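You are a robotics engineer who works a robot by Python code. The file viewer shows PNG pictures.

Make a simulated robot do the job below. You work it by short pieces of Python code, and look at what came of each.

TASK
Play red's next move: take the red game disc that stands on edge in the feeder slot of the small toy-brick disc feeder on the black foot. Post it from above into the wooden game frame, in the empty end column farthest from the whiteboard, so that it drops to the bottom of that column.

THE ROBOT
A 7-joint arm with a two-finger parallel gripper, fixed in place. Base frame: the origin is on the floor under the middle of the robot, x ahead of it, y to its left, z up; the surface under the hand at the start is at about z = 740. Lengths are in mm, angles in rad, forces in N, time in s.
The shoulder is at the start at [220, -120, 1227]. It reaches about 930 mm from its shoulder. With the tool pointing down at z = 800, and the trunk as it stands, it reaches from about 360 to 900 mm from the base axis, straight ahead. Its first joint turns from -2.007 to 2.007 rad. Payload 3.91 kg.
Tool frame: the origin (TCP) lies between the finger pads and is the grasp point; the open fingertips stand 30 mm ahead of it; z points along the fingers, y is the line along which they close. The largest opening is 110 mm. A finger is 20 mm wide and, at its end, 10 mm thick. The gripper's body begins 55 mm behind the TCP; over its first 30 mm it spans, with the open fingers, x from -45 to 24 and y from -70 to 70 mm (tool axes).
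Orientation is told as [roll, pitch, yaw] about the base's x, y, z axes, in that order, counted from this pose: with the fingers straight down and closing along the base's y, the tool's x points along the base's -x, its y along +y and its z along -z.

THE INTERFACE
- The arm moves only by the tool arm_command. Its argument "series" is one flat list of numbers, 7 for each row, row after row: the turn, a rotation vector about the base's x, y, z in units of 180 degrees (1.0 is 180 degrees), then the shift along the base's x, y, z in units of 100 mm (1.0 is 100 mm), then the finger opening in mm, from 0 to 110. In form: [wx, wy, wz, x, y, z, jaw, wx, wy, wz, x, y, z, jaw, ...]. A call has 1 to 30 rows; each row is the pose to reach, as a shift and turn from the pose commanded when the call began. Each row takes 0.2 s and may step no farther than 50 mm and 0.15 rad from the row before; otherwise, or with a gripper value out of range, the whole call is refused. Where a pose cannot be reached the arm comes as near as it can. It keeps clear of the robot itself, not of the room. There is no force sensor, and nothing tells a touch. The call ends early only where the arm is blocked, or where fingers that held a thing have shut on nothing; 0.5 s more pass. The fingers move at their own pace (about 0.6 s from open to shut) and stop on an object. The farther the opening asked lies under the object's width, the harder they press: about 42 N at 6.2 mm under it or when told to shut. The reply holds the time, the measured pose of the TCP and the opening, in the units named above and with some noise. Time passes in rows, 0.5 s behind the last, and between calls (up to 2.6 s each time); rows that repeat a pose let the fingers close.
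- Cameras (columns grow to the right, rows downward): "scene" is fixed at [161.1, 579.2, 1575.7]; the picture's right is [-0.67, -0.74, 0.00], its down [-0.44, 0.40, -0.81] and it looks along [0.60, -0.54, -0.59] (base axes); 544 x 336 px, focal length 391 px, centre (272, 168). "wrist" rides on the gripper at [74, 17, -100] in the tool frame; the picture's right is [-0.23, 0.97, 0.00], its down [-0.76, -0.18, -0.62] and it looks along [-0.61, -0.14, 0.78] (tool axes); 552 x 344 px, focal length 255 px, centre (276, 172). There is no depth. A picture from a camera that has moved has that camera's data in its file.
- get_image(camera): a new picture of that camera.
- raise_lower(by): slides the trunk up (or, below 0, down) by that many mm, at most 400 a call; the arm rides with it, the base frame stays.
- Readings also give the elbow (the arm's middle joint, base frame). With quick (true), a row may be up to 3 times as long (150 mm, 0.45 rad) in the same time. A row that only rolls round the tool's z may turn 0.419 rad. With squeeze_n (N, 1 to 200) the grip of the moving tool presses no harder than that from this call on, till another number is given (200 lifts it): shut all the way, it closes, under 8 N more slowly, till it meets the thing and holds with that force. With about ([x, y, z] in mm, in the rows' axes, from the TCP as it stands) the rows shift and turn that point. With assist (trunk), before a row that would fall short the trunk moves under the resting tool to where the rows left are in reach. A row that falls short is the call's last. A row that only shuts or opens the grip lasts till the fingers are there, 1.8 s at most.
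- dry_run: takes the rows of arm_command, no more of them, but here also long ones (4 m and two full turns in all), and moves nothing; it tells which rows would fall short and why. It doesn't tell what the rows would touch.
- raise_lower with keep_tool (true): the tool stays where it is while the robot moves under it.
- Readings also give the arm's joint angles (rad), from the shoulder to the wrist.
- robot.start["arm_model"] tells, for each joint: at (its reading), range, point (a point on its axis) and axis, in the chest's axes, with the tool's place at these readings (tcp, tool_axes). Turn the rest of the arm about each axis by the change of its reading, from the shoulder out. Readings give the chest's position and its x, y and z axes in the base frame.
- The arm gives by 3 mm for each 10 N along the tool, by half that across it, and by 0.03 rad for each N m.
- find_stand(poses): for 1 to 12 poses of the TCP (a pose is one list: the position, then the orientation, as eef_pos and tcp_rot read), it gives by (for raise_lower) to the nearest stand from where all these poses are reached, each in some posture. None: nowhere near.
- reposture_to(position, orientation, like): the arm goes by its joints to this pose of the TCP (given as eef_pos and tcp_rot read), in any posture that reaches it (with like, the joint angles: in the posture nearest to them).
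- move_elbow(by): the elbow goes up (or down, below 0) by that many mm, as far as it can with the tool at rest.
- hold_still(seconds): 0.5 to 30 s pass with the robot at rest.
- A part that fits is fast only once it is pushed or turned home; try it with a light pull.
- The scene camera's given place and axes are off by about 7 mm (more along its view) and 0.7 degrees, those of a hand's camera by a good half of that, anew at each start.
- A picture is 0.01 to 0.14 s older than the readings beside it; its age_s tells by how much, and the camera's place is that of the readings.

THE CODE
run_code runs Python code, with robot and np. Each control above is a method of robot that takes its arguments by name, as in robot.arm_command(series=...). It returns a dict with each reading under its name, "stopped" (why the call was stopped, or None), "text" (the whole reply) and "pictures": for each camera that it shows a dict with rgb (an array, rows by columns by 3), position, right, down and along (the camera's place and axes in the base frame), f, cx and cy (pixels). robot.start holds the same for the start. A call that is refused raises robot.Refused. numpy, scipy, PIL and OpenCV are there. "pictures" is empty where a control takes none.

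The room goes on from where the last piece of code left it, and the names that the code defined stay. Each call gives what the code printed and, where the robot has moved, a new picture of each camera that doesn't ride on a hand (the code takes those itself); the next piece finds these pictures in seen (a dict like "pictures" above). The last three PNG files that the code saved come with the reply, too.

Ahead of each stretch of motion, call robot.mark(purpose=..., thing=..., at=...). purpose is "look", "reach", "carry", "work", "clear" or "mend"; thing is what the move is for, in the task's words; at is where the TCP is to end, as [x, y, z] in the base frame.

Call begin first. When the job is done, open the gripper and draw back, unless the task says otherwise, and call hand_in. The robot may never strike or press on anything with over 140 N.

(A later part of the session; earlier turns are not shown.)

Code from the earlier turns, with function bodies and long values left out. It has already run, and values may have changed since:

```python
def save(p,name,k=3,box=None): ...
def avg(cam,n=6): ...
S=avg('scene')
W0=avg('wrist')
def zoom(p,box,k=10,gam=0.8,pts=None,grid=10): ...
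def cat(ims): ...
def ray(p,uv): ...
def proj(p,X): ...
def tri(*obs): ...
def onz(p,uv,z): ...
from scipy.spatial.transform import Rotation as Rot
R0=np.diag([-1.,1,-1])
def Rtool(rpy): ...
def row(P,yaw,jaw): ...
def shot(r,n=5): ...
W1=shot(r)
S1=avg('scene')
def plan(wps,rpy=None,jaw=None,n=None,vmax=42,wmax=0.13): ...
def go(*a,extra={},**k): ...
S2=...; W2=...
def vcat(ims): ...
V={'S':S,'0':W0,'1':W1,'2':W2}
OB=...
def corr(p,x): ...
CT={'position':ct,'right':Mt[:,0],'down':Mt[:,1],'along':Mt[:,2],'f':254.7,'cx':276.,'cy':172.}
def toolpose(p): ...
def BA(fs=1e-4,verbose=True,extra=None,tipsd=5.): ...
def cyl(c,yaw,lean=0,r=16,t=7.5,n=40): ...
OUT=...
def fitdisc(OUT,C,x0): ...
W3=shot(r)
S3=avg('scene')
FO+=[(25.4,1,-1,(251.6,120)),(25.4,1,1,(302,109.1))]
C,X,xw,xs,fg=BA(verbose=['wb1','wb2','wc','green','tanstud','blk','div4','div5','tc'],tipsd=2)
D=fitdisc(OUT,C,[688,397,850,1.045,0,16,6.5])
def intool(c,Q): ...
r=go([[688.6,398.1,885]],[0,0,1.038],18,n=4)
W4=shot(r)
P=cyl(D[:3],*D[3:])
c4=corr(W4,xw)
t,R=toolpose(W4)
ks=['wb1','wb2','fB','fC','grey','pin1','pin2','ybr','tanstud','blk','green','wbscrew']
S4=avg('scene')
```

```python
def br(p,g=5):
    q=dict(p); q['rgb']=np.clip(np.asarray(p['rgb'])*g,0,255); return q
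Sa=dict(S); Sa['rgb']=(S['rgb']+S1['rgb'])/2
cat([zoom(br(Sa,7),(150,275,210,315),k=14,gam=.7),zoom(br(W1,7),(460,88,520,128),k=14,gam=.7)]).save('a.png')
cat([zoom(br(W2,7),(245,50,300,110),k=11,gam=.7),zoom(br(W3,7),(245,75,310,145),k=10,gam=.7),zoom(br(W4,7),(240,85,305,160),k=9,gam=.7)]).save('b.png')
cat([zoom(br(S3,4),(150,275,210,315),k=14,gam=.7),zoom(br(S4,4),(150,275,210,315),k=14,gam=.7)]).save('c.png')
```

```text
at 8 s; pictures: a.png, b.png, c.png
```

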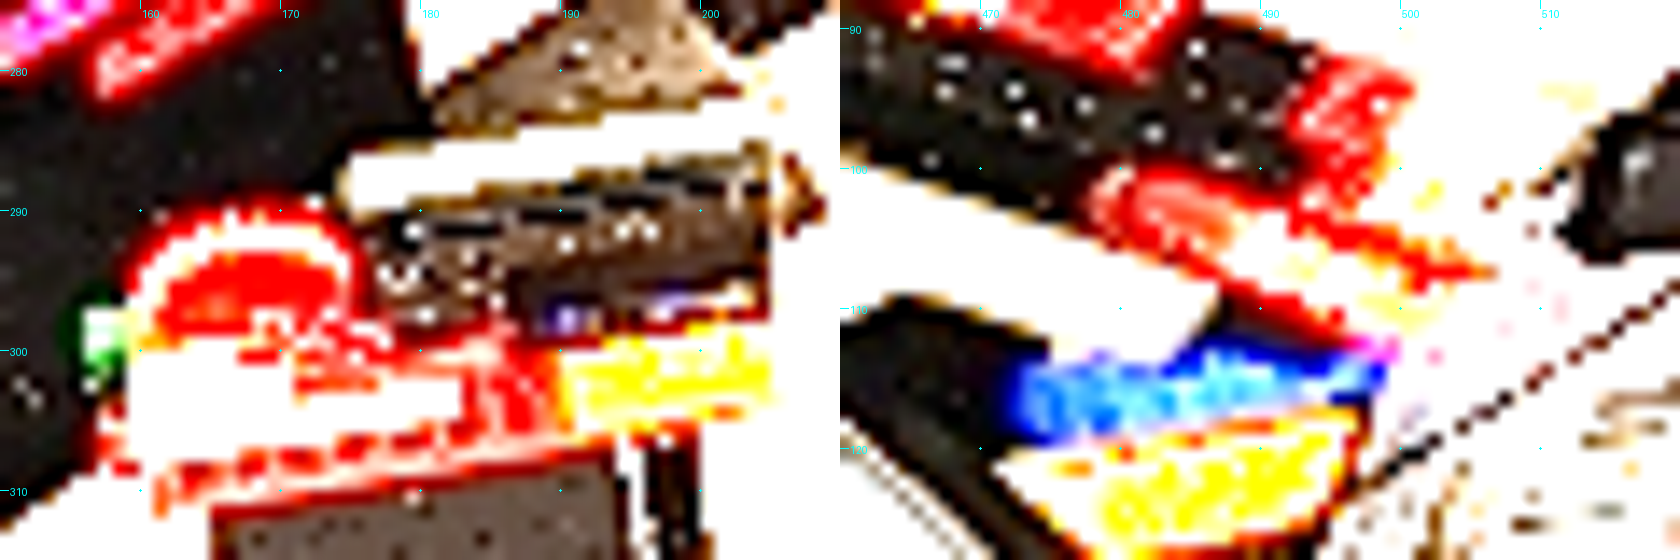

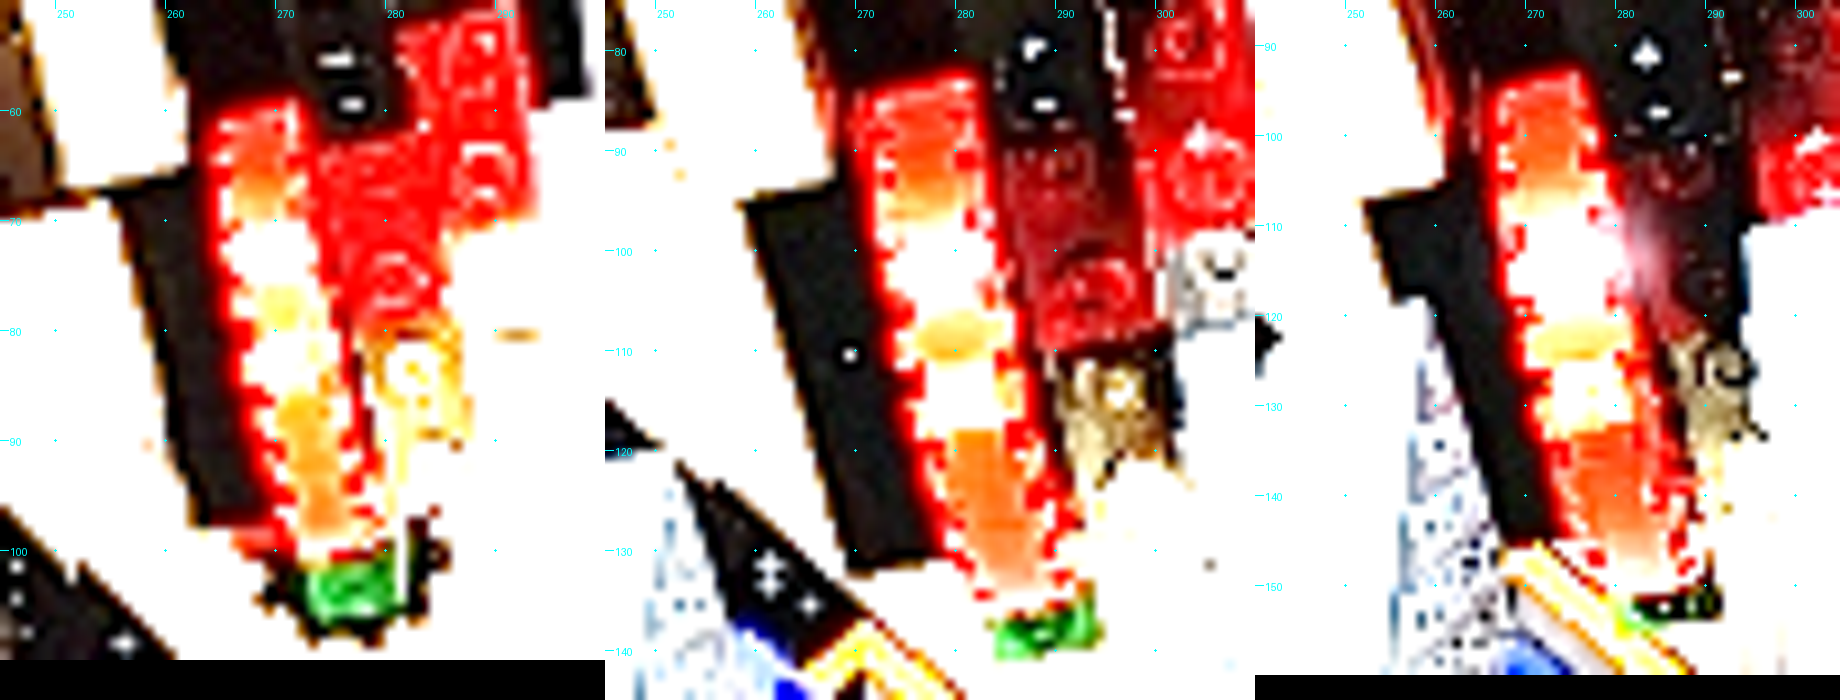

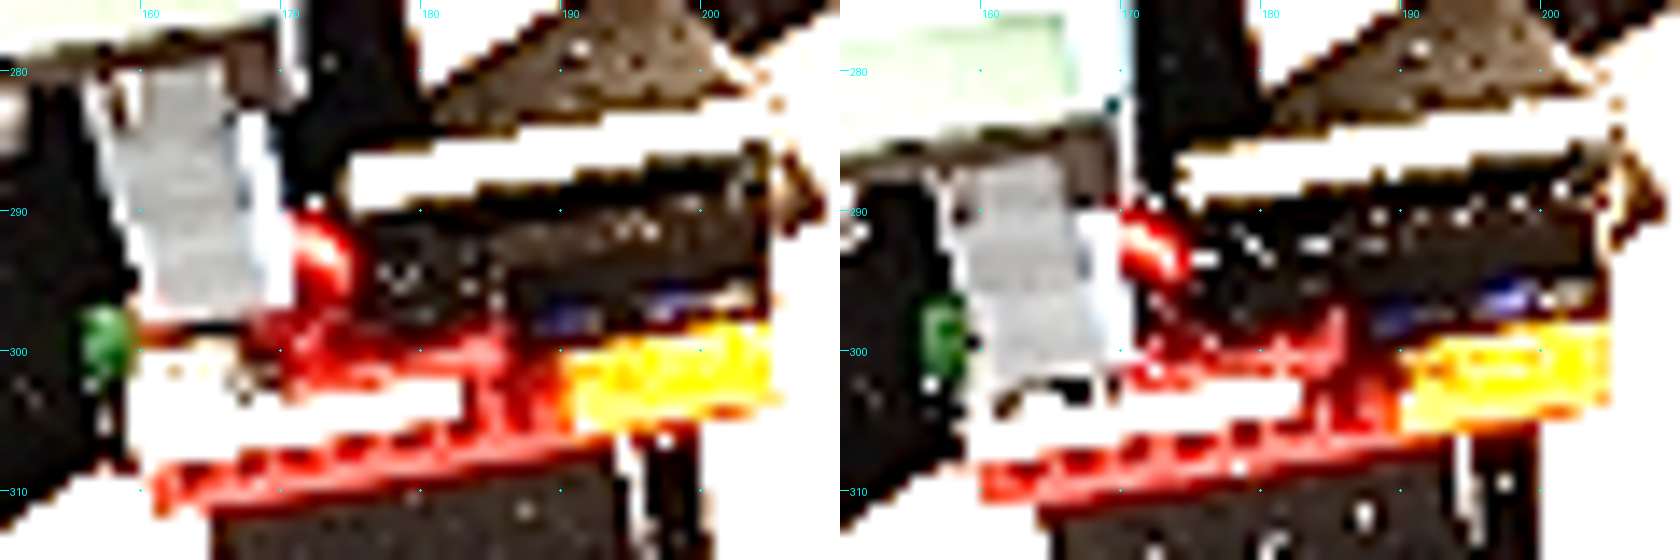

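```python
def gm(t,R,op):
    o=[]
    for sy in(-1,1):
        for x in(-10,10):
            for y in (op/2,op/2+10):
                for z in (30,20): o.append([x,sy*y,z])
    for x in (-45,24):
        for y in np.linspace(-70,70,15): o.append([x,y,-55])
    return t+np.array(o)@R.T
cS=C['S']
cat([zoom(S,(290,70,390,175),k=9,gam=.6,pts=proj(cS,gm(*toolpose(W0),110))),zoom(S1,(285,115,385,220),k=9,gam=.6,pts=proj(cS,gm(*toolpose(W1),110)))]).save('a.png')
cat([zoom(q,(135,y0,185,y0+65),k=12,gam=.5,pts=proj(cS,gm(*toolpose(w_),w_['open']))) for q,w_,y0 in((S2,W2,225),(S3,W3,245),(S4,W4,250))]).save('b.png')
zoom(W4,(0,80,552,344),k=3,gam=.7,grid=50,pts=proj(corr(CT,xw),gm(np.zeros(3),np.eye(3),17.7))).save('c.png')
```

```text
at 8 s; pictures: a.png, b.png, c.png
```

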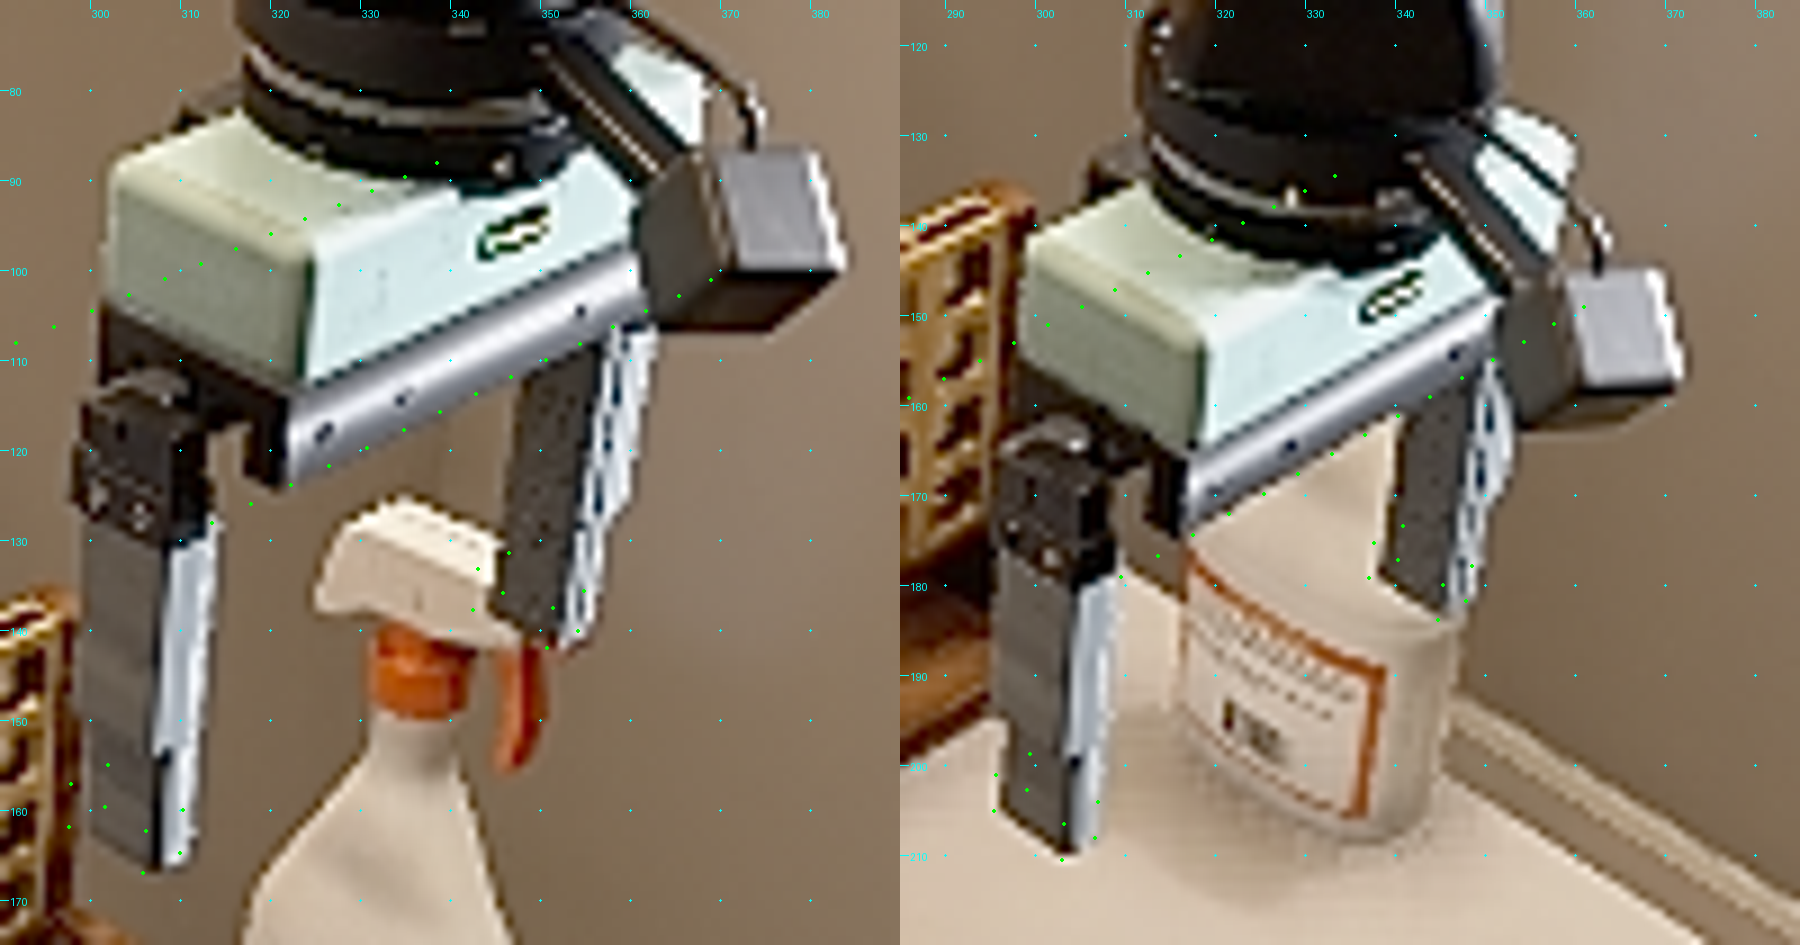

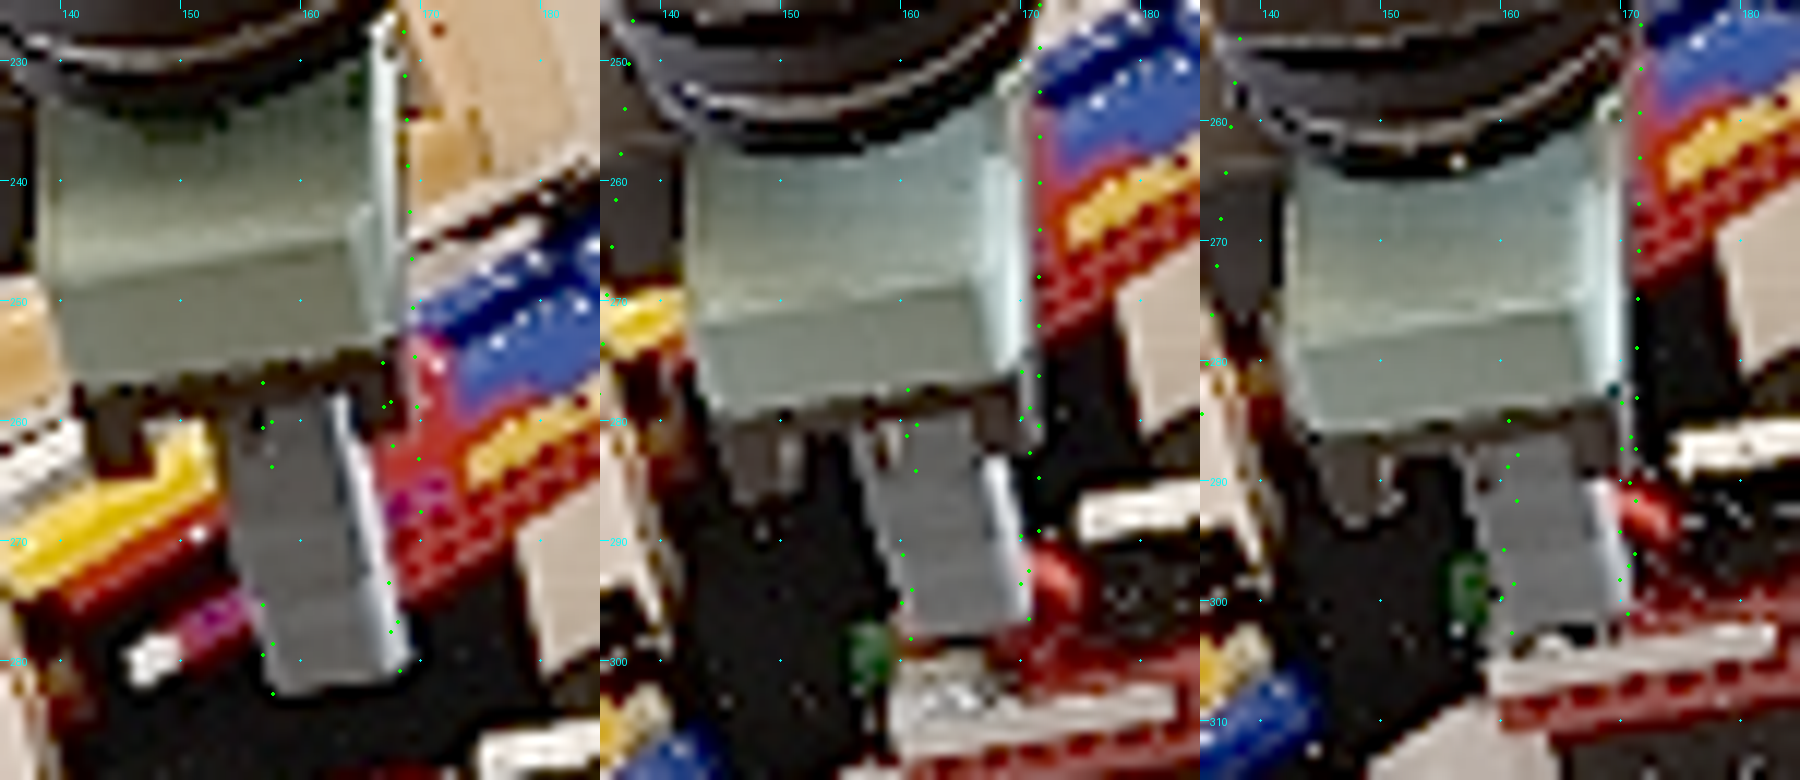

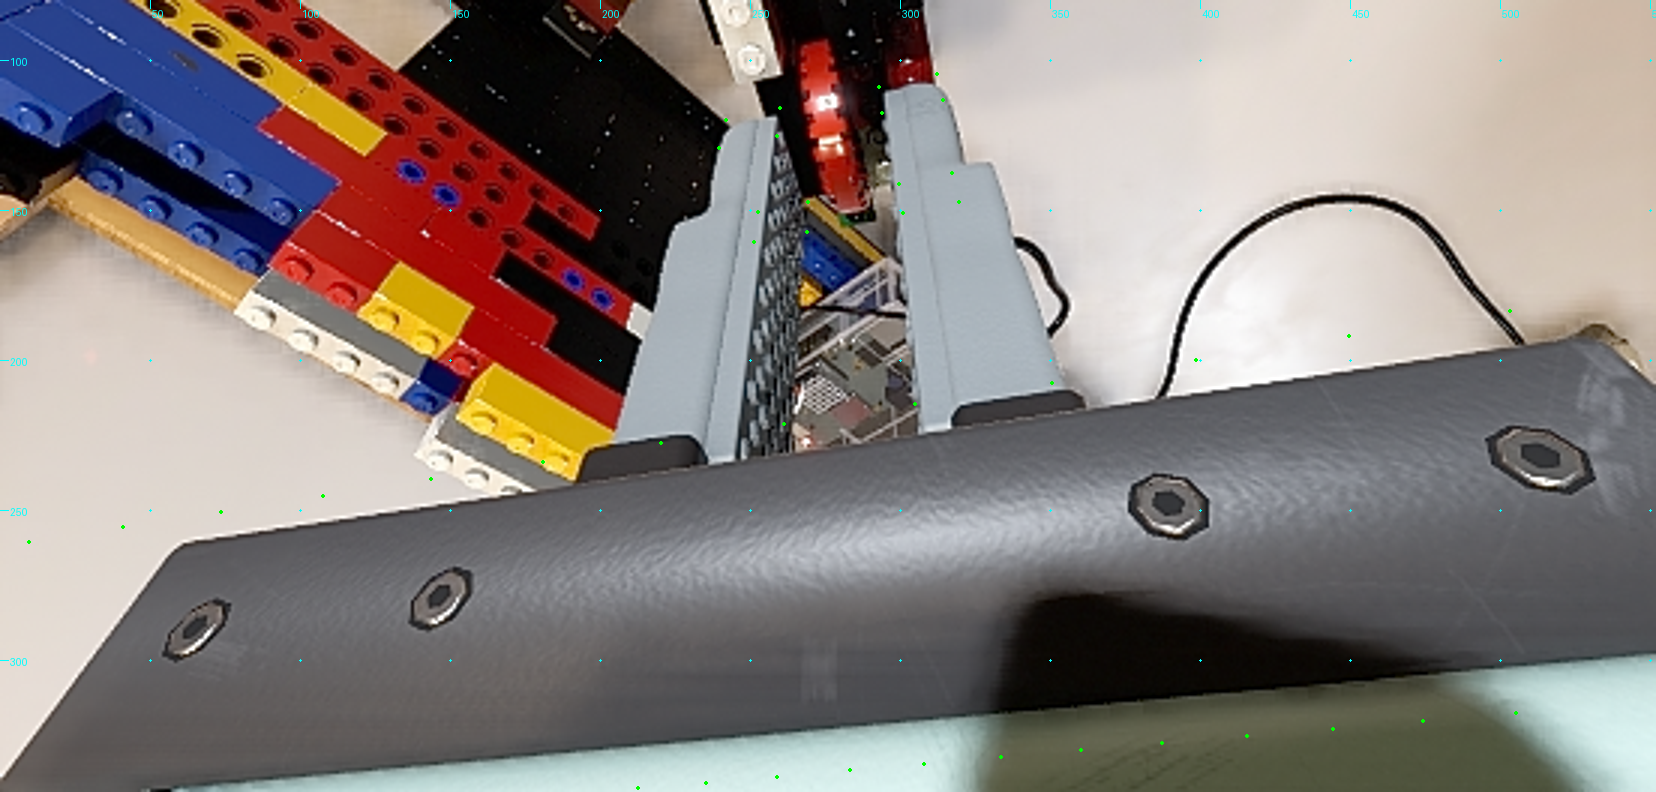

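```python
for nme,a,b in [('red in',(281,75.5),(293.7,103.5)),('red out',(289,66),(305,92.7)),('grey',(290.4,74.2),(306.8,102)),('tan',(282.7,83.7),(296.5,114)),('blackstud',(276,57.5),(288.5,82.5))]:
    Q,r_=tri((C['2'],a),(C['3'],b)); print(nme,Q,intool(c4,Q))
robot.mark(purpose='reach',thing='red game disc in the feeder slot',at=[689.4,398.7,890.2])
r=go([[689.4,398.7,890.2]],n=1)
W5=shot(r); c5=corr(W5,xw); print(toolpose(W5)[0],intool(c5,D[:3])); S5=avg('scene')
cat([zoom(W5,(225,70,335,180),k=9,pts=proj(c5,P),gam=.6),zoom(S5,(135,250,220,330),k=10,gam=.6)]).save('a.png')
```

```text
red in [679.86 399.6  852.74] [ 4.45  7.31 37.45]
red out [668.66 395.95 861.72] [13.35 15.07 28.5 ]
grey [672.79 403.23 855.69] [ 4.96 15.25 34.49]
tan [682.77 405.27 854.67] [-1.9   7.71 35.49]
blackstud [670.51 383.21 868.75] [23.39  6.98 21.53]
None t: 8.7
eef_pos: [688.8, 398.9, 890.1]
tcp_rot: [-0.001, 0.005, 1.034]
opening: 17.7
joint angles: [-0.698, 1.299, 0.422, 0.731, -0.445, 1.178, -0.033]
elbow: [496.8, 136.2, 1193.2]
joints allow a turn about the tool's z of: [3.316, -3.142]
trunk travel left (down, up): [-702.0, 288.0]
chest position: [220.7, 0.1, 1126.3]
chest axes: [[1.0, 0.0, -0.0011], [0.0, 1.0, -0.0003], [0.0011, 0.0003, 1.0]]
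[689.35 399.36 890.51] [ 1.25 -0.16 39.1 ]
at 9 s; pictures: scene, a.png
```

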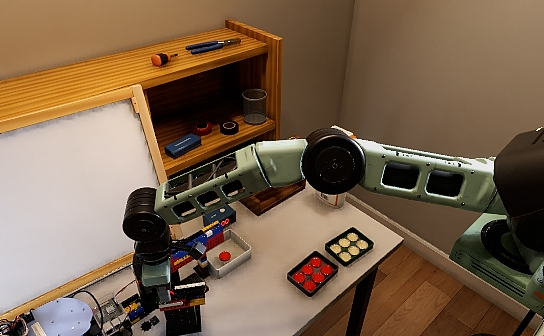

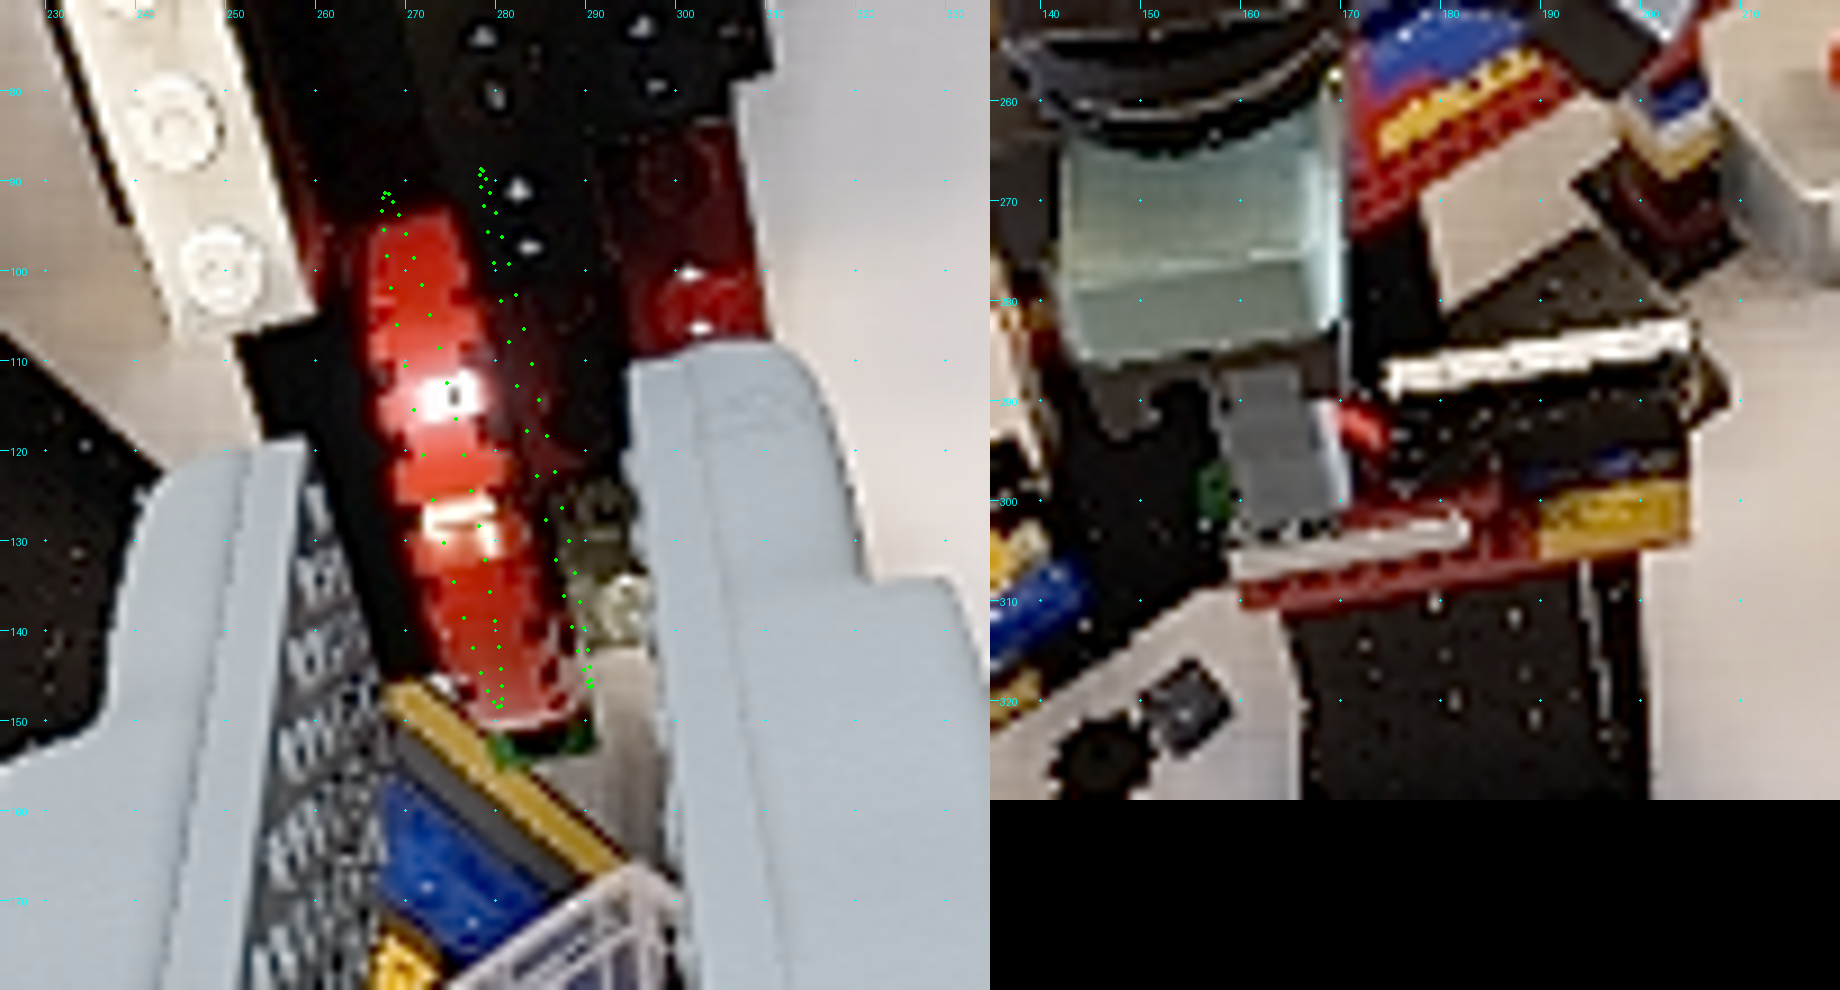

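```python
r=go([[690.4,398.1,890.2]],jaw=0,n=1,extra={'squeeze_n':20})
if r['opening']>8:
    r=robot.hold_still(seconds=0.8); print(r['text'])
W6=shot(r); S6=avg('scene')
cat([zoom(W6,(225,70,335,180),k=9,gam=.6),zoom(S6,(135,250,220,330),k=10,gam=.6)]).save('a.png')
```

```text
None t: 10.1
eef_pos: [691.2, 397.5, 890.3]
tcp_rot: [0.001, 0.003, 1.034]
opening: 6.0
joint angles: [-0.696, 1.3, 0.422, 0.726, -0.443, 1.18, -0.04]
elbow: [500.0, 133.3, 1195.6]
joints allow a turn about the tool's z of: [3.316, -3.142]
trunk travel left (down, up): [-702.0, 288.0]
chest position: [220.7, 0.1, 1126.5]
chest axes: [[1.0, 0.0, -0.0011], [0.0, 1.0, -0.0002], [0.0011, 0.0002, 1.0]]
at 10 s; pictures: scene, a.png
```

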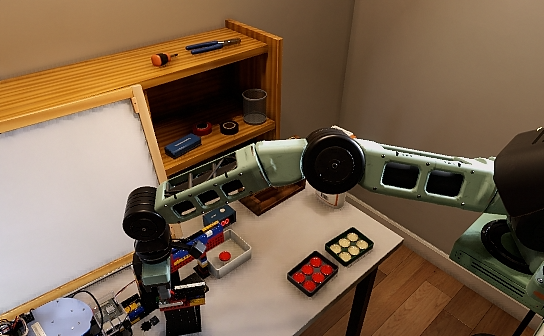

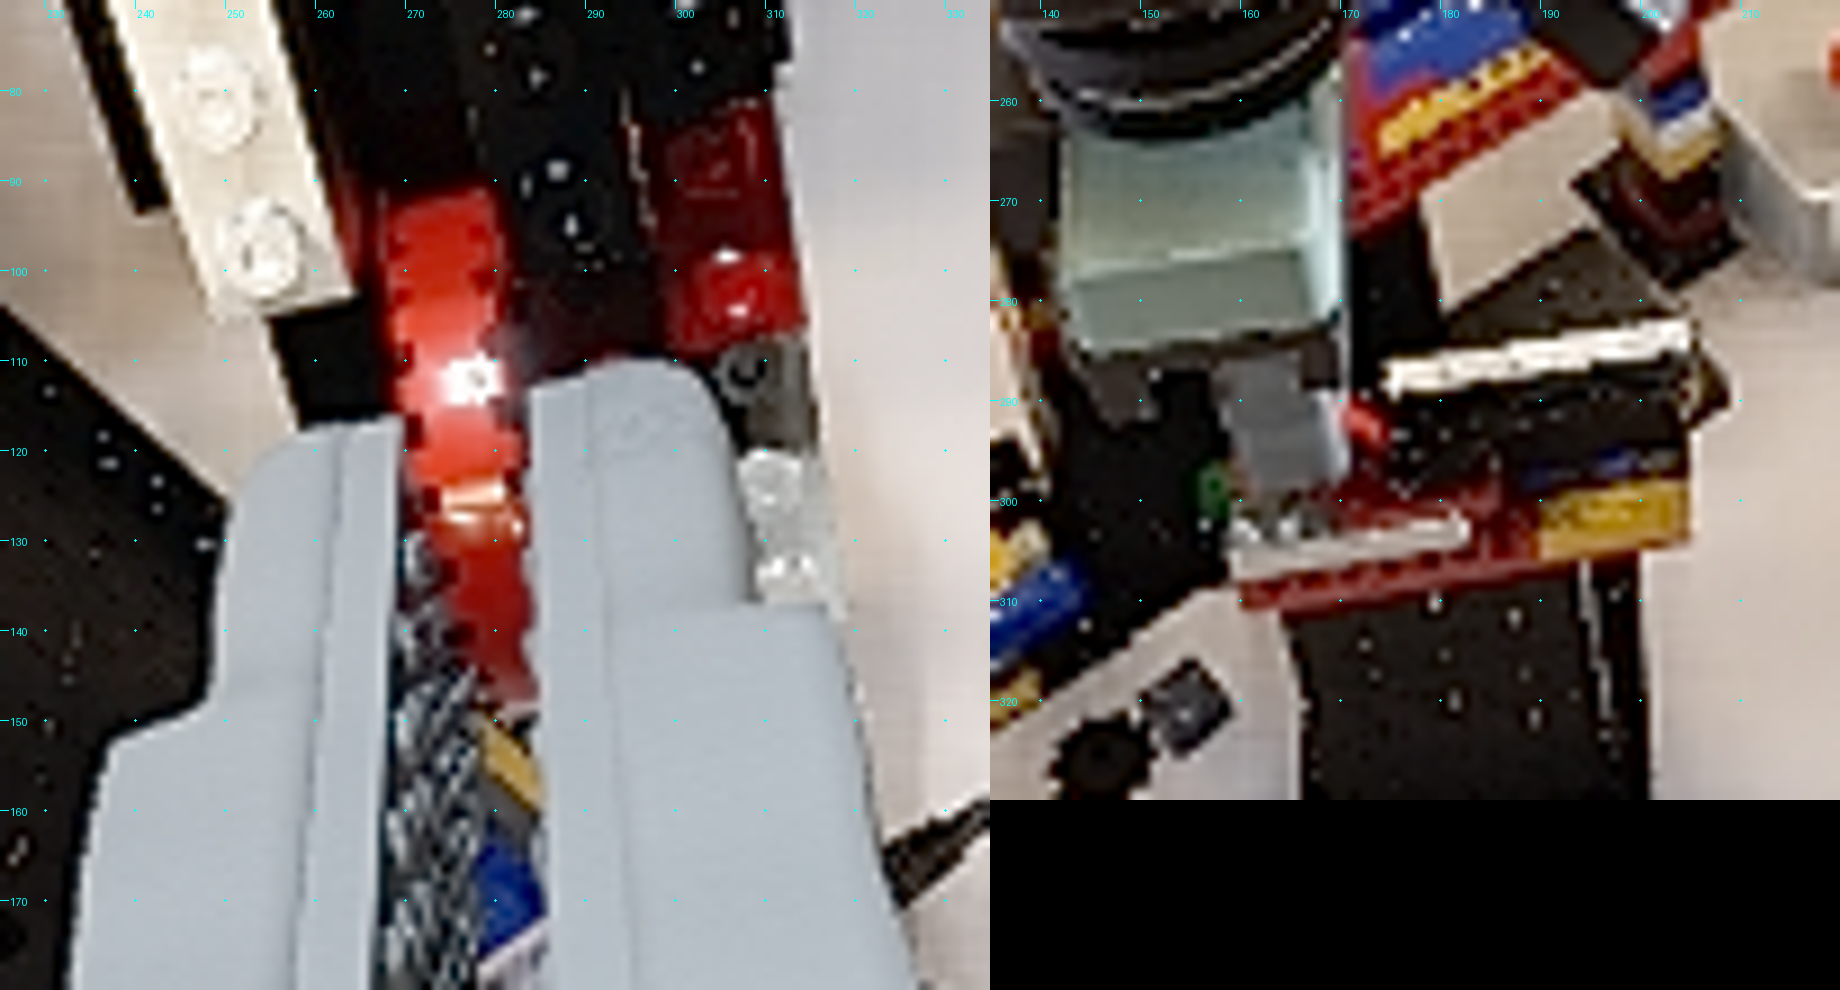

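```python
robot.mark(purpose='carry',thing='red game disc',at=[889,-162,968])
r=go([[690.4,398.1,950]],n=5)
W7=shot(r); S7=avg('scene')
cat([zoom(W7,(225,50,335,170),k=9,gam=.6),zoom(S7,(135,240,220,336),k=10,gam=.6)]).save('a.png')
ser,_=plan([[700,365,1000],[790,120,1035],[875,-120,1028],[889,-162,1012]],[0,0,1.568])
print(len(ser)//7,robot.dry_run(series=ser)['text'])
```

```text
None t: 11.6
eef_pos: [689.7, 396.6, 950.4]
tcp_rot: [0.003, 0.003, 1.034]
opening: 5.6
joint angles: [-0.693, 1.211, 0.429, 0.733, -0.422, 1.262, -0.045]
elbow: [492.1, 126.4, 1227.4]
joints allow a turn about the tool's z of: [3.316, -3.142]
trunk travel left (down, up): [-702.0, 288.0]
chest position: [220.7, 0.1, 1126.5]
chest axes: [[1.0, 0.0, -0.0011], [0.0, 1.0, -0.0003], [0.0011, 0.0003, 1.0]]
23 every row is in reach
at 12 s; pictures: scene, a.png
```

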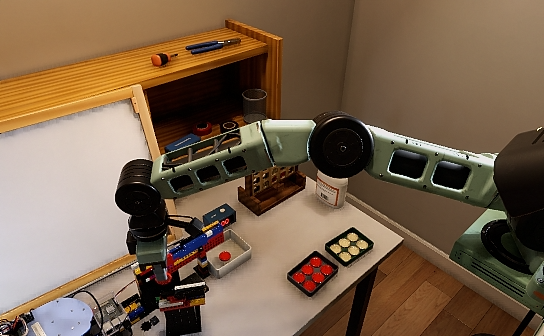

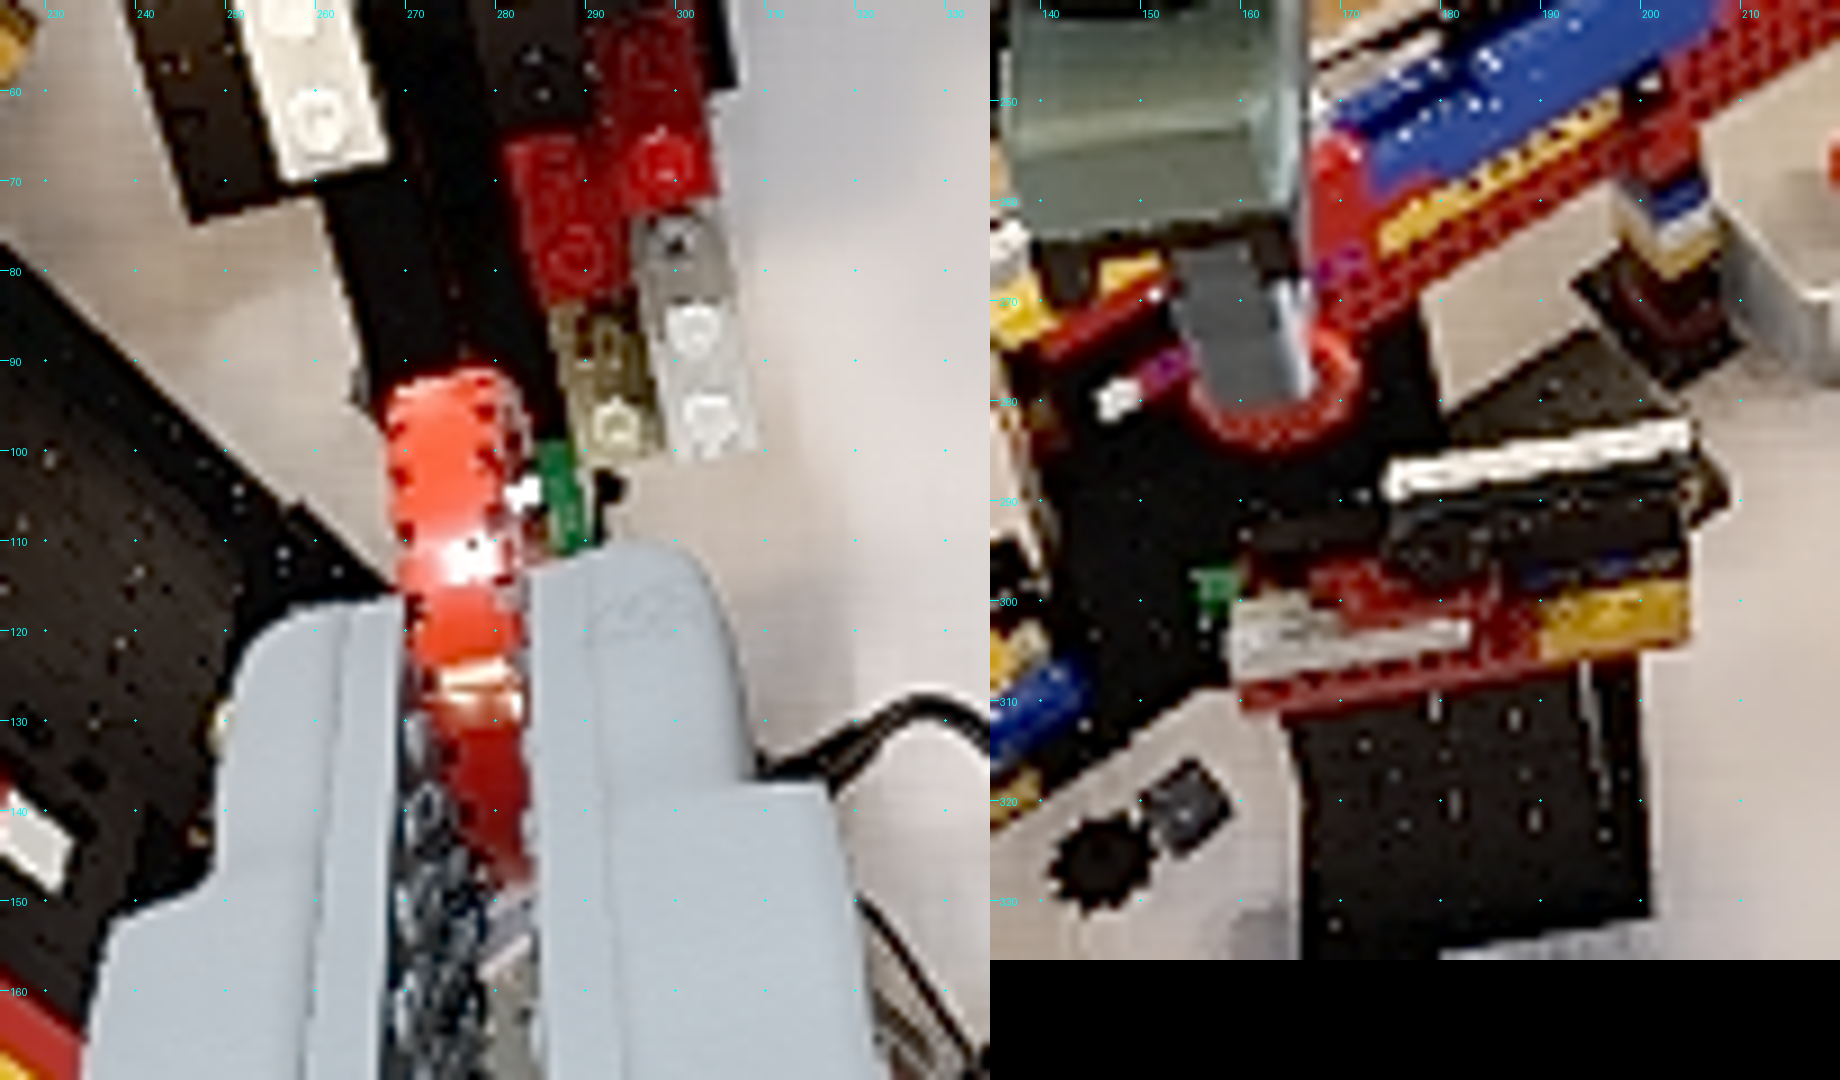

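```python
r=go([[700,365,1000],[790,120,1035],[875,-120,1028],[889,-162,1012]],[0,0,1.568])
W8=shot(r); S8=avg('scene'); c8=corr(W8,xw); print(toolpose(W8)[0])
save(W8,'w.png')
zoom(W8,(220,30,340,190),k=7,gam=.7,pts=proj(c8,[X['div%d'%i] for i in range(6)])).save('a.png')
zoom(S8,(235,85,335,220),k=8,gam=.7).save('b.png')
```

```text
None t: 16.6
eef_pos: [890.3, -161.6, 1012.5]
tcp_rot: [0.004, 0.003, 1.567]
opening: 5.6
joint angles: [0.291, 1.052, 0.562, 0.941, -0.51, 1.267, -1.391]
elbow: [558.5, -202.1, 1286.3]
joints allow a turn about the tool's z of: [4.887, -1.745]
trunk travel left (down, up): [-702.0, 288.0]
chest position: [221.8, -1.1, 1126.5]
chest axes: [[1.0, 0.0, -0.0013], [0.0, 1.0, 0.0006], [0.0013, -0.0006, 1.0]]
[ 889.16 -159.79 1011.86]
at 17 s; pictures: scene, w.png, a.png, b.png
```

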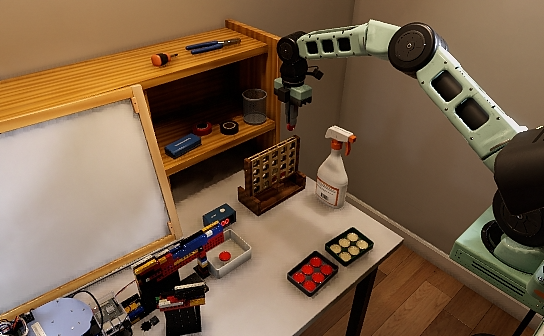

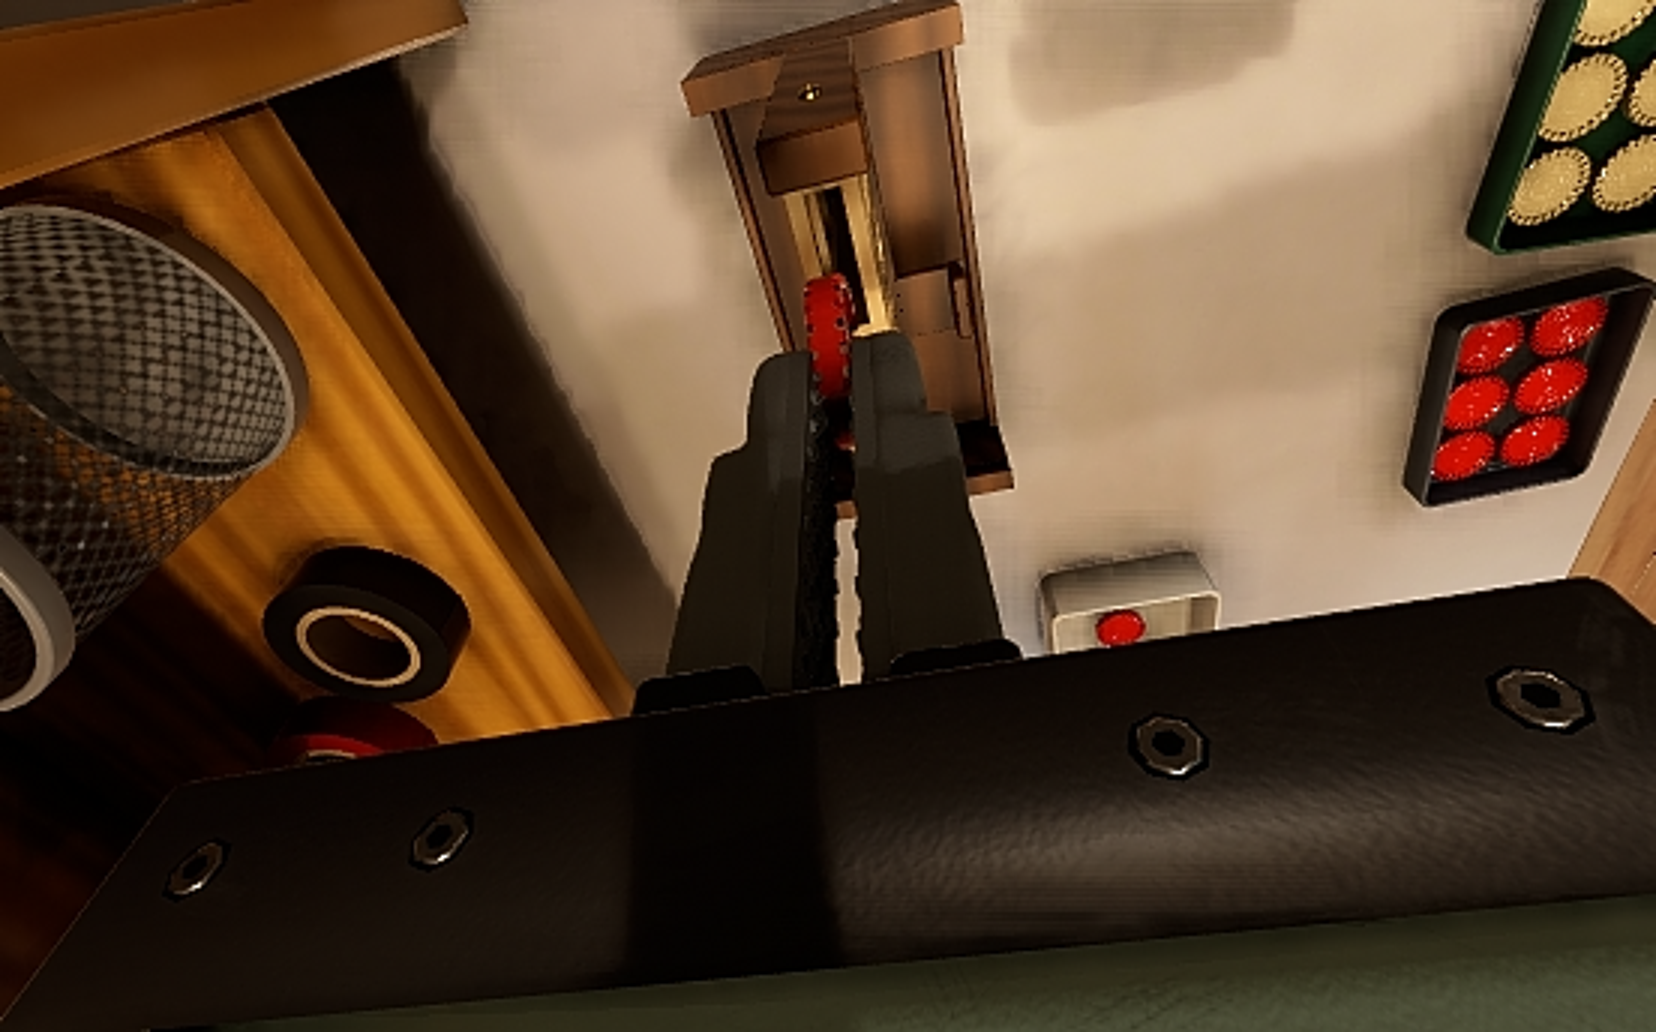

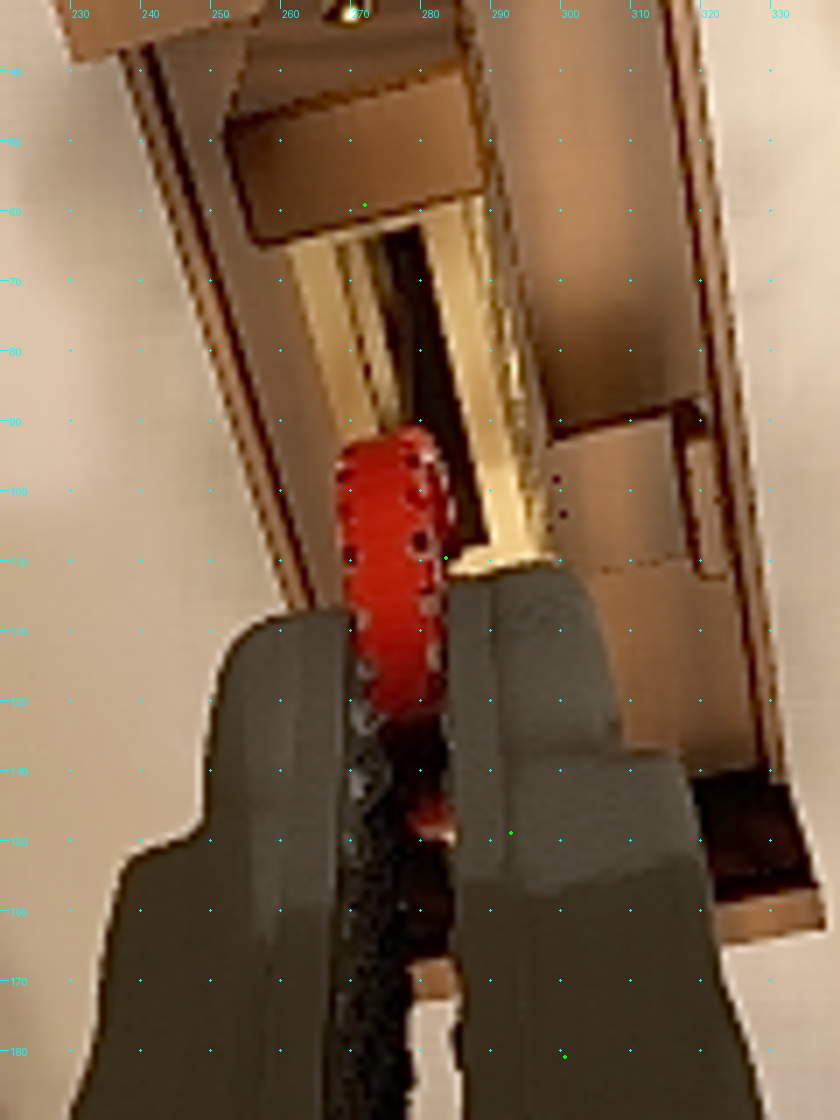

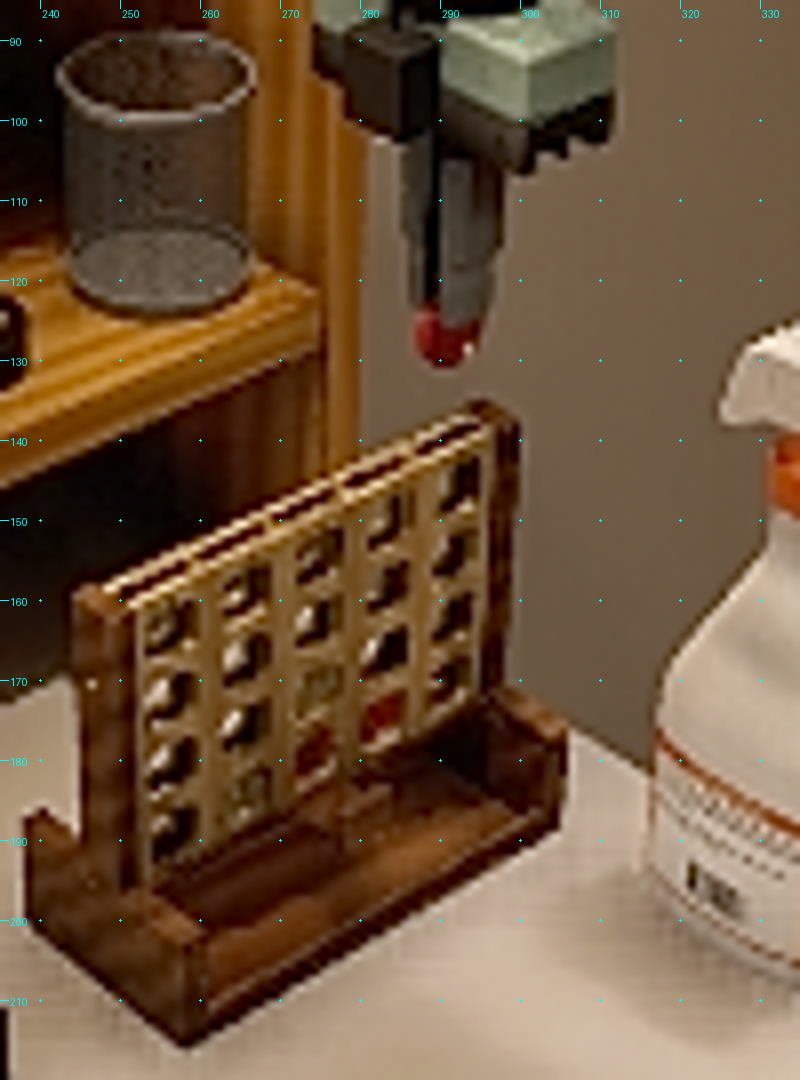

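```python
k=corr(CT,xw)
Pt=cyl(np.array([0.7,0,38.8]),0,0,16,6.6,48)
cat([zoom(W8,(250,50,305,120),k=16,gam=.6,grid=5),zoom(W8,(255,85,300,155),k=16,gam=.6,grid=5,pts=proj(k,Pt))]).save('a.png')
cat([zoom(W6,(260,85,295,155),k=16,gam=.8,grid=5,pts=proj(k,Pt)),zoom(W7,(260,85,295,155),k=16,gam=.8,grid=5,pts=proj(k,Pt))]).save('b.png')
def tw(p,Q):
    t,R=toolpose(p); return t+np.asarray(Q)@R.T
cat([zoom(S7,(145,260,180,295),k=20,gam=.6,pts=proj(cS,tw(W7,Pt))),zoom(S8,(273,110,308,145),k=20,gam=.6,pts=proj(cS,tw(W8,Pt)))]).save('c.png')
```

```text
at 17 s; pictures: a.png, b.png, c.png
```

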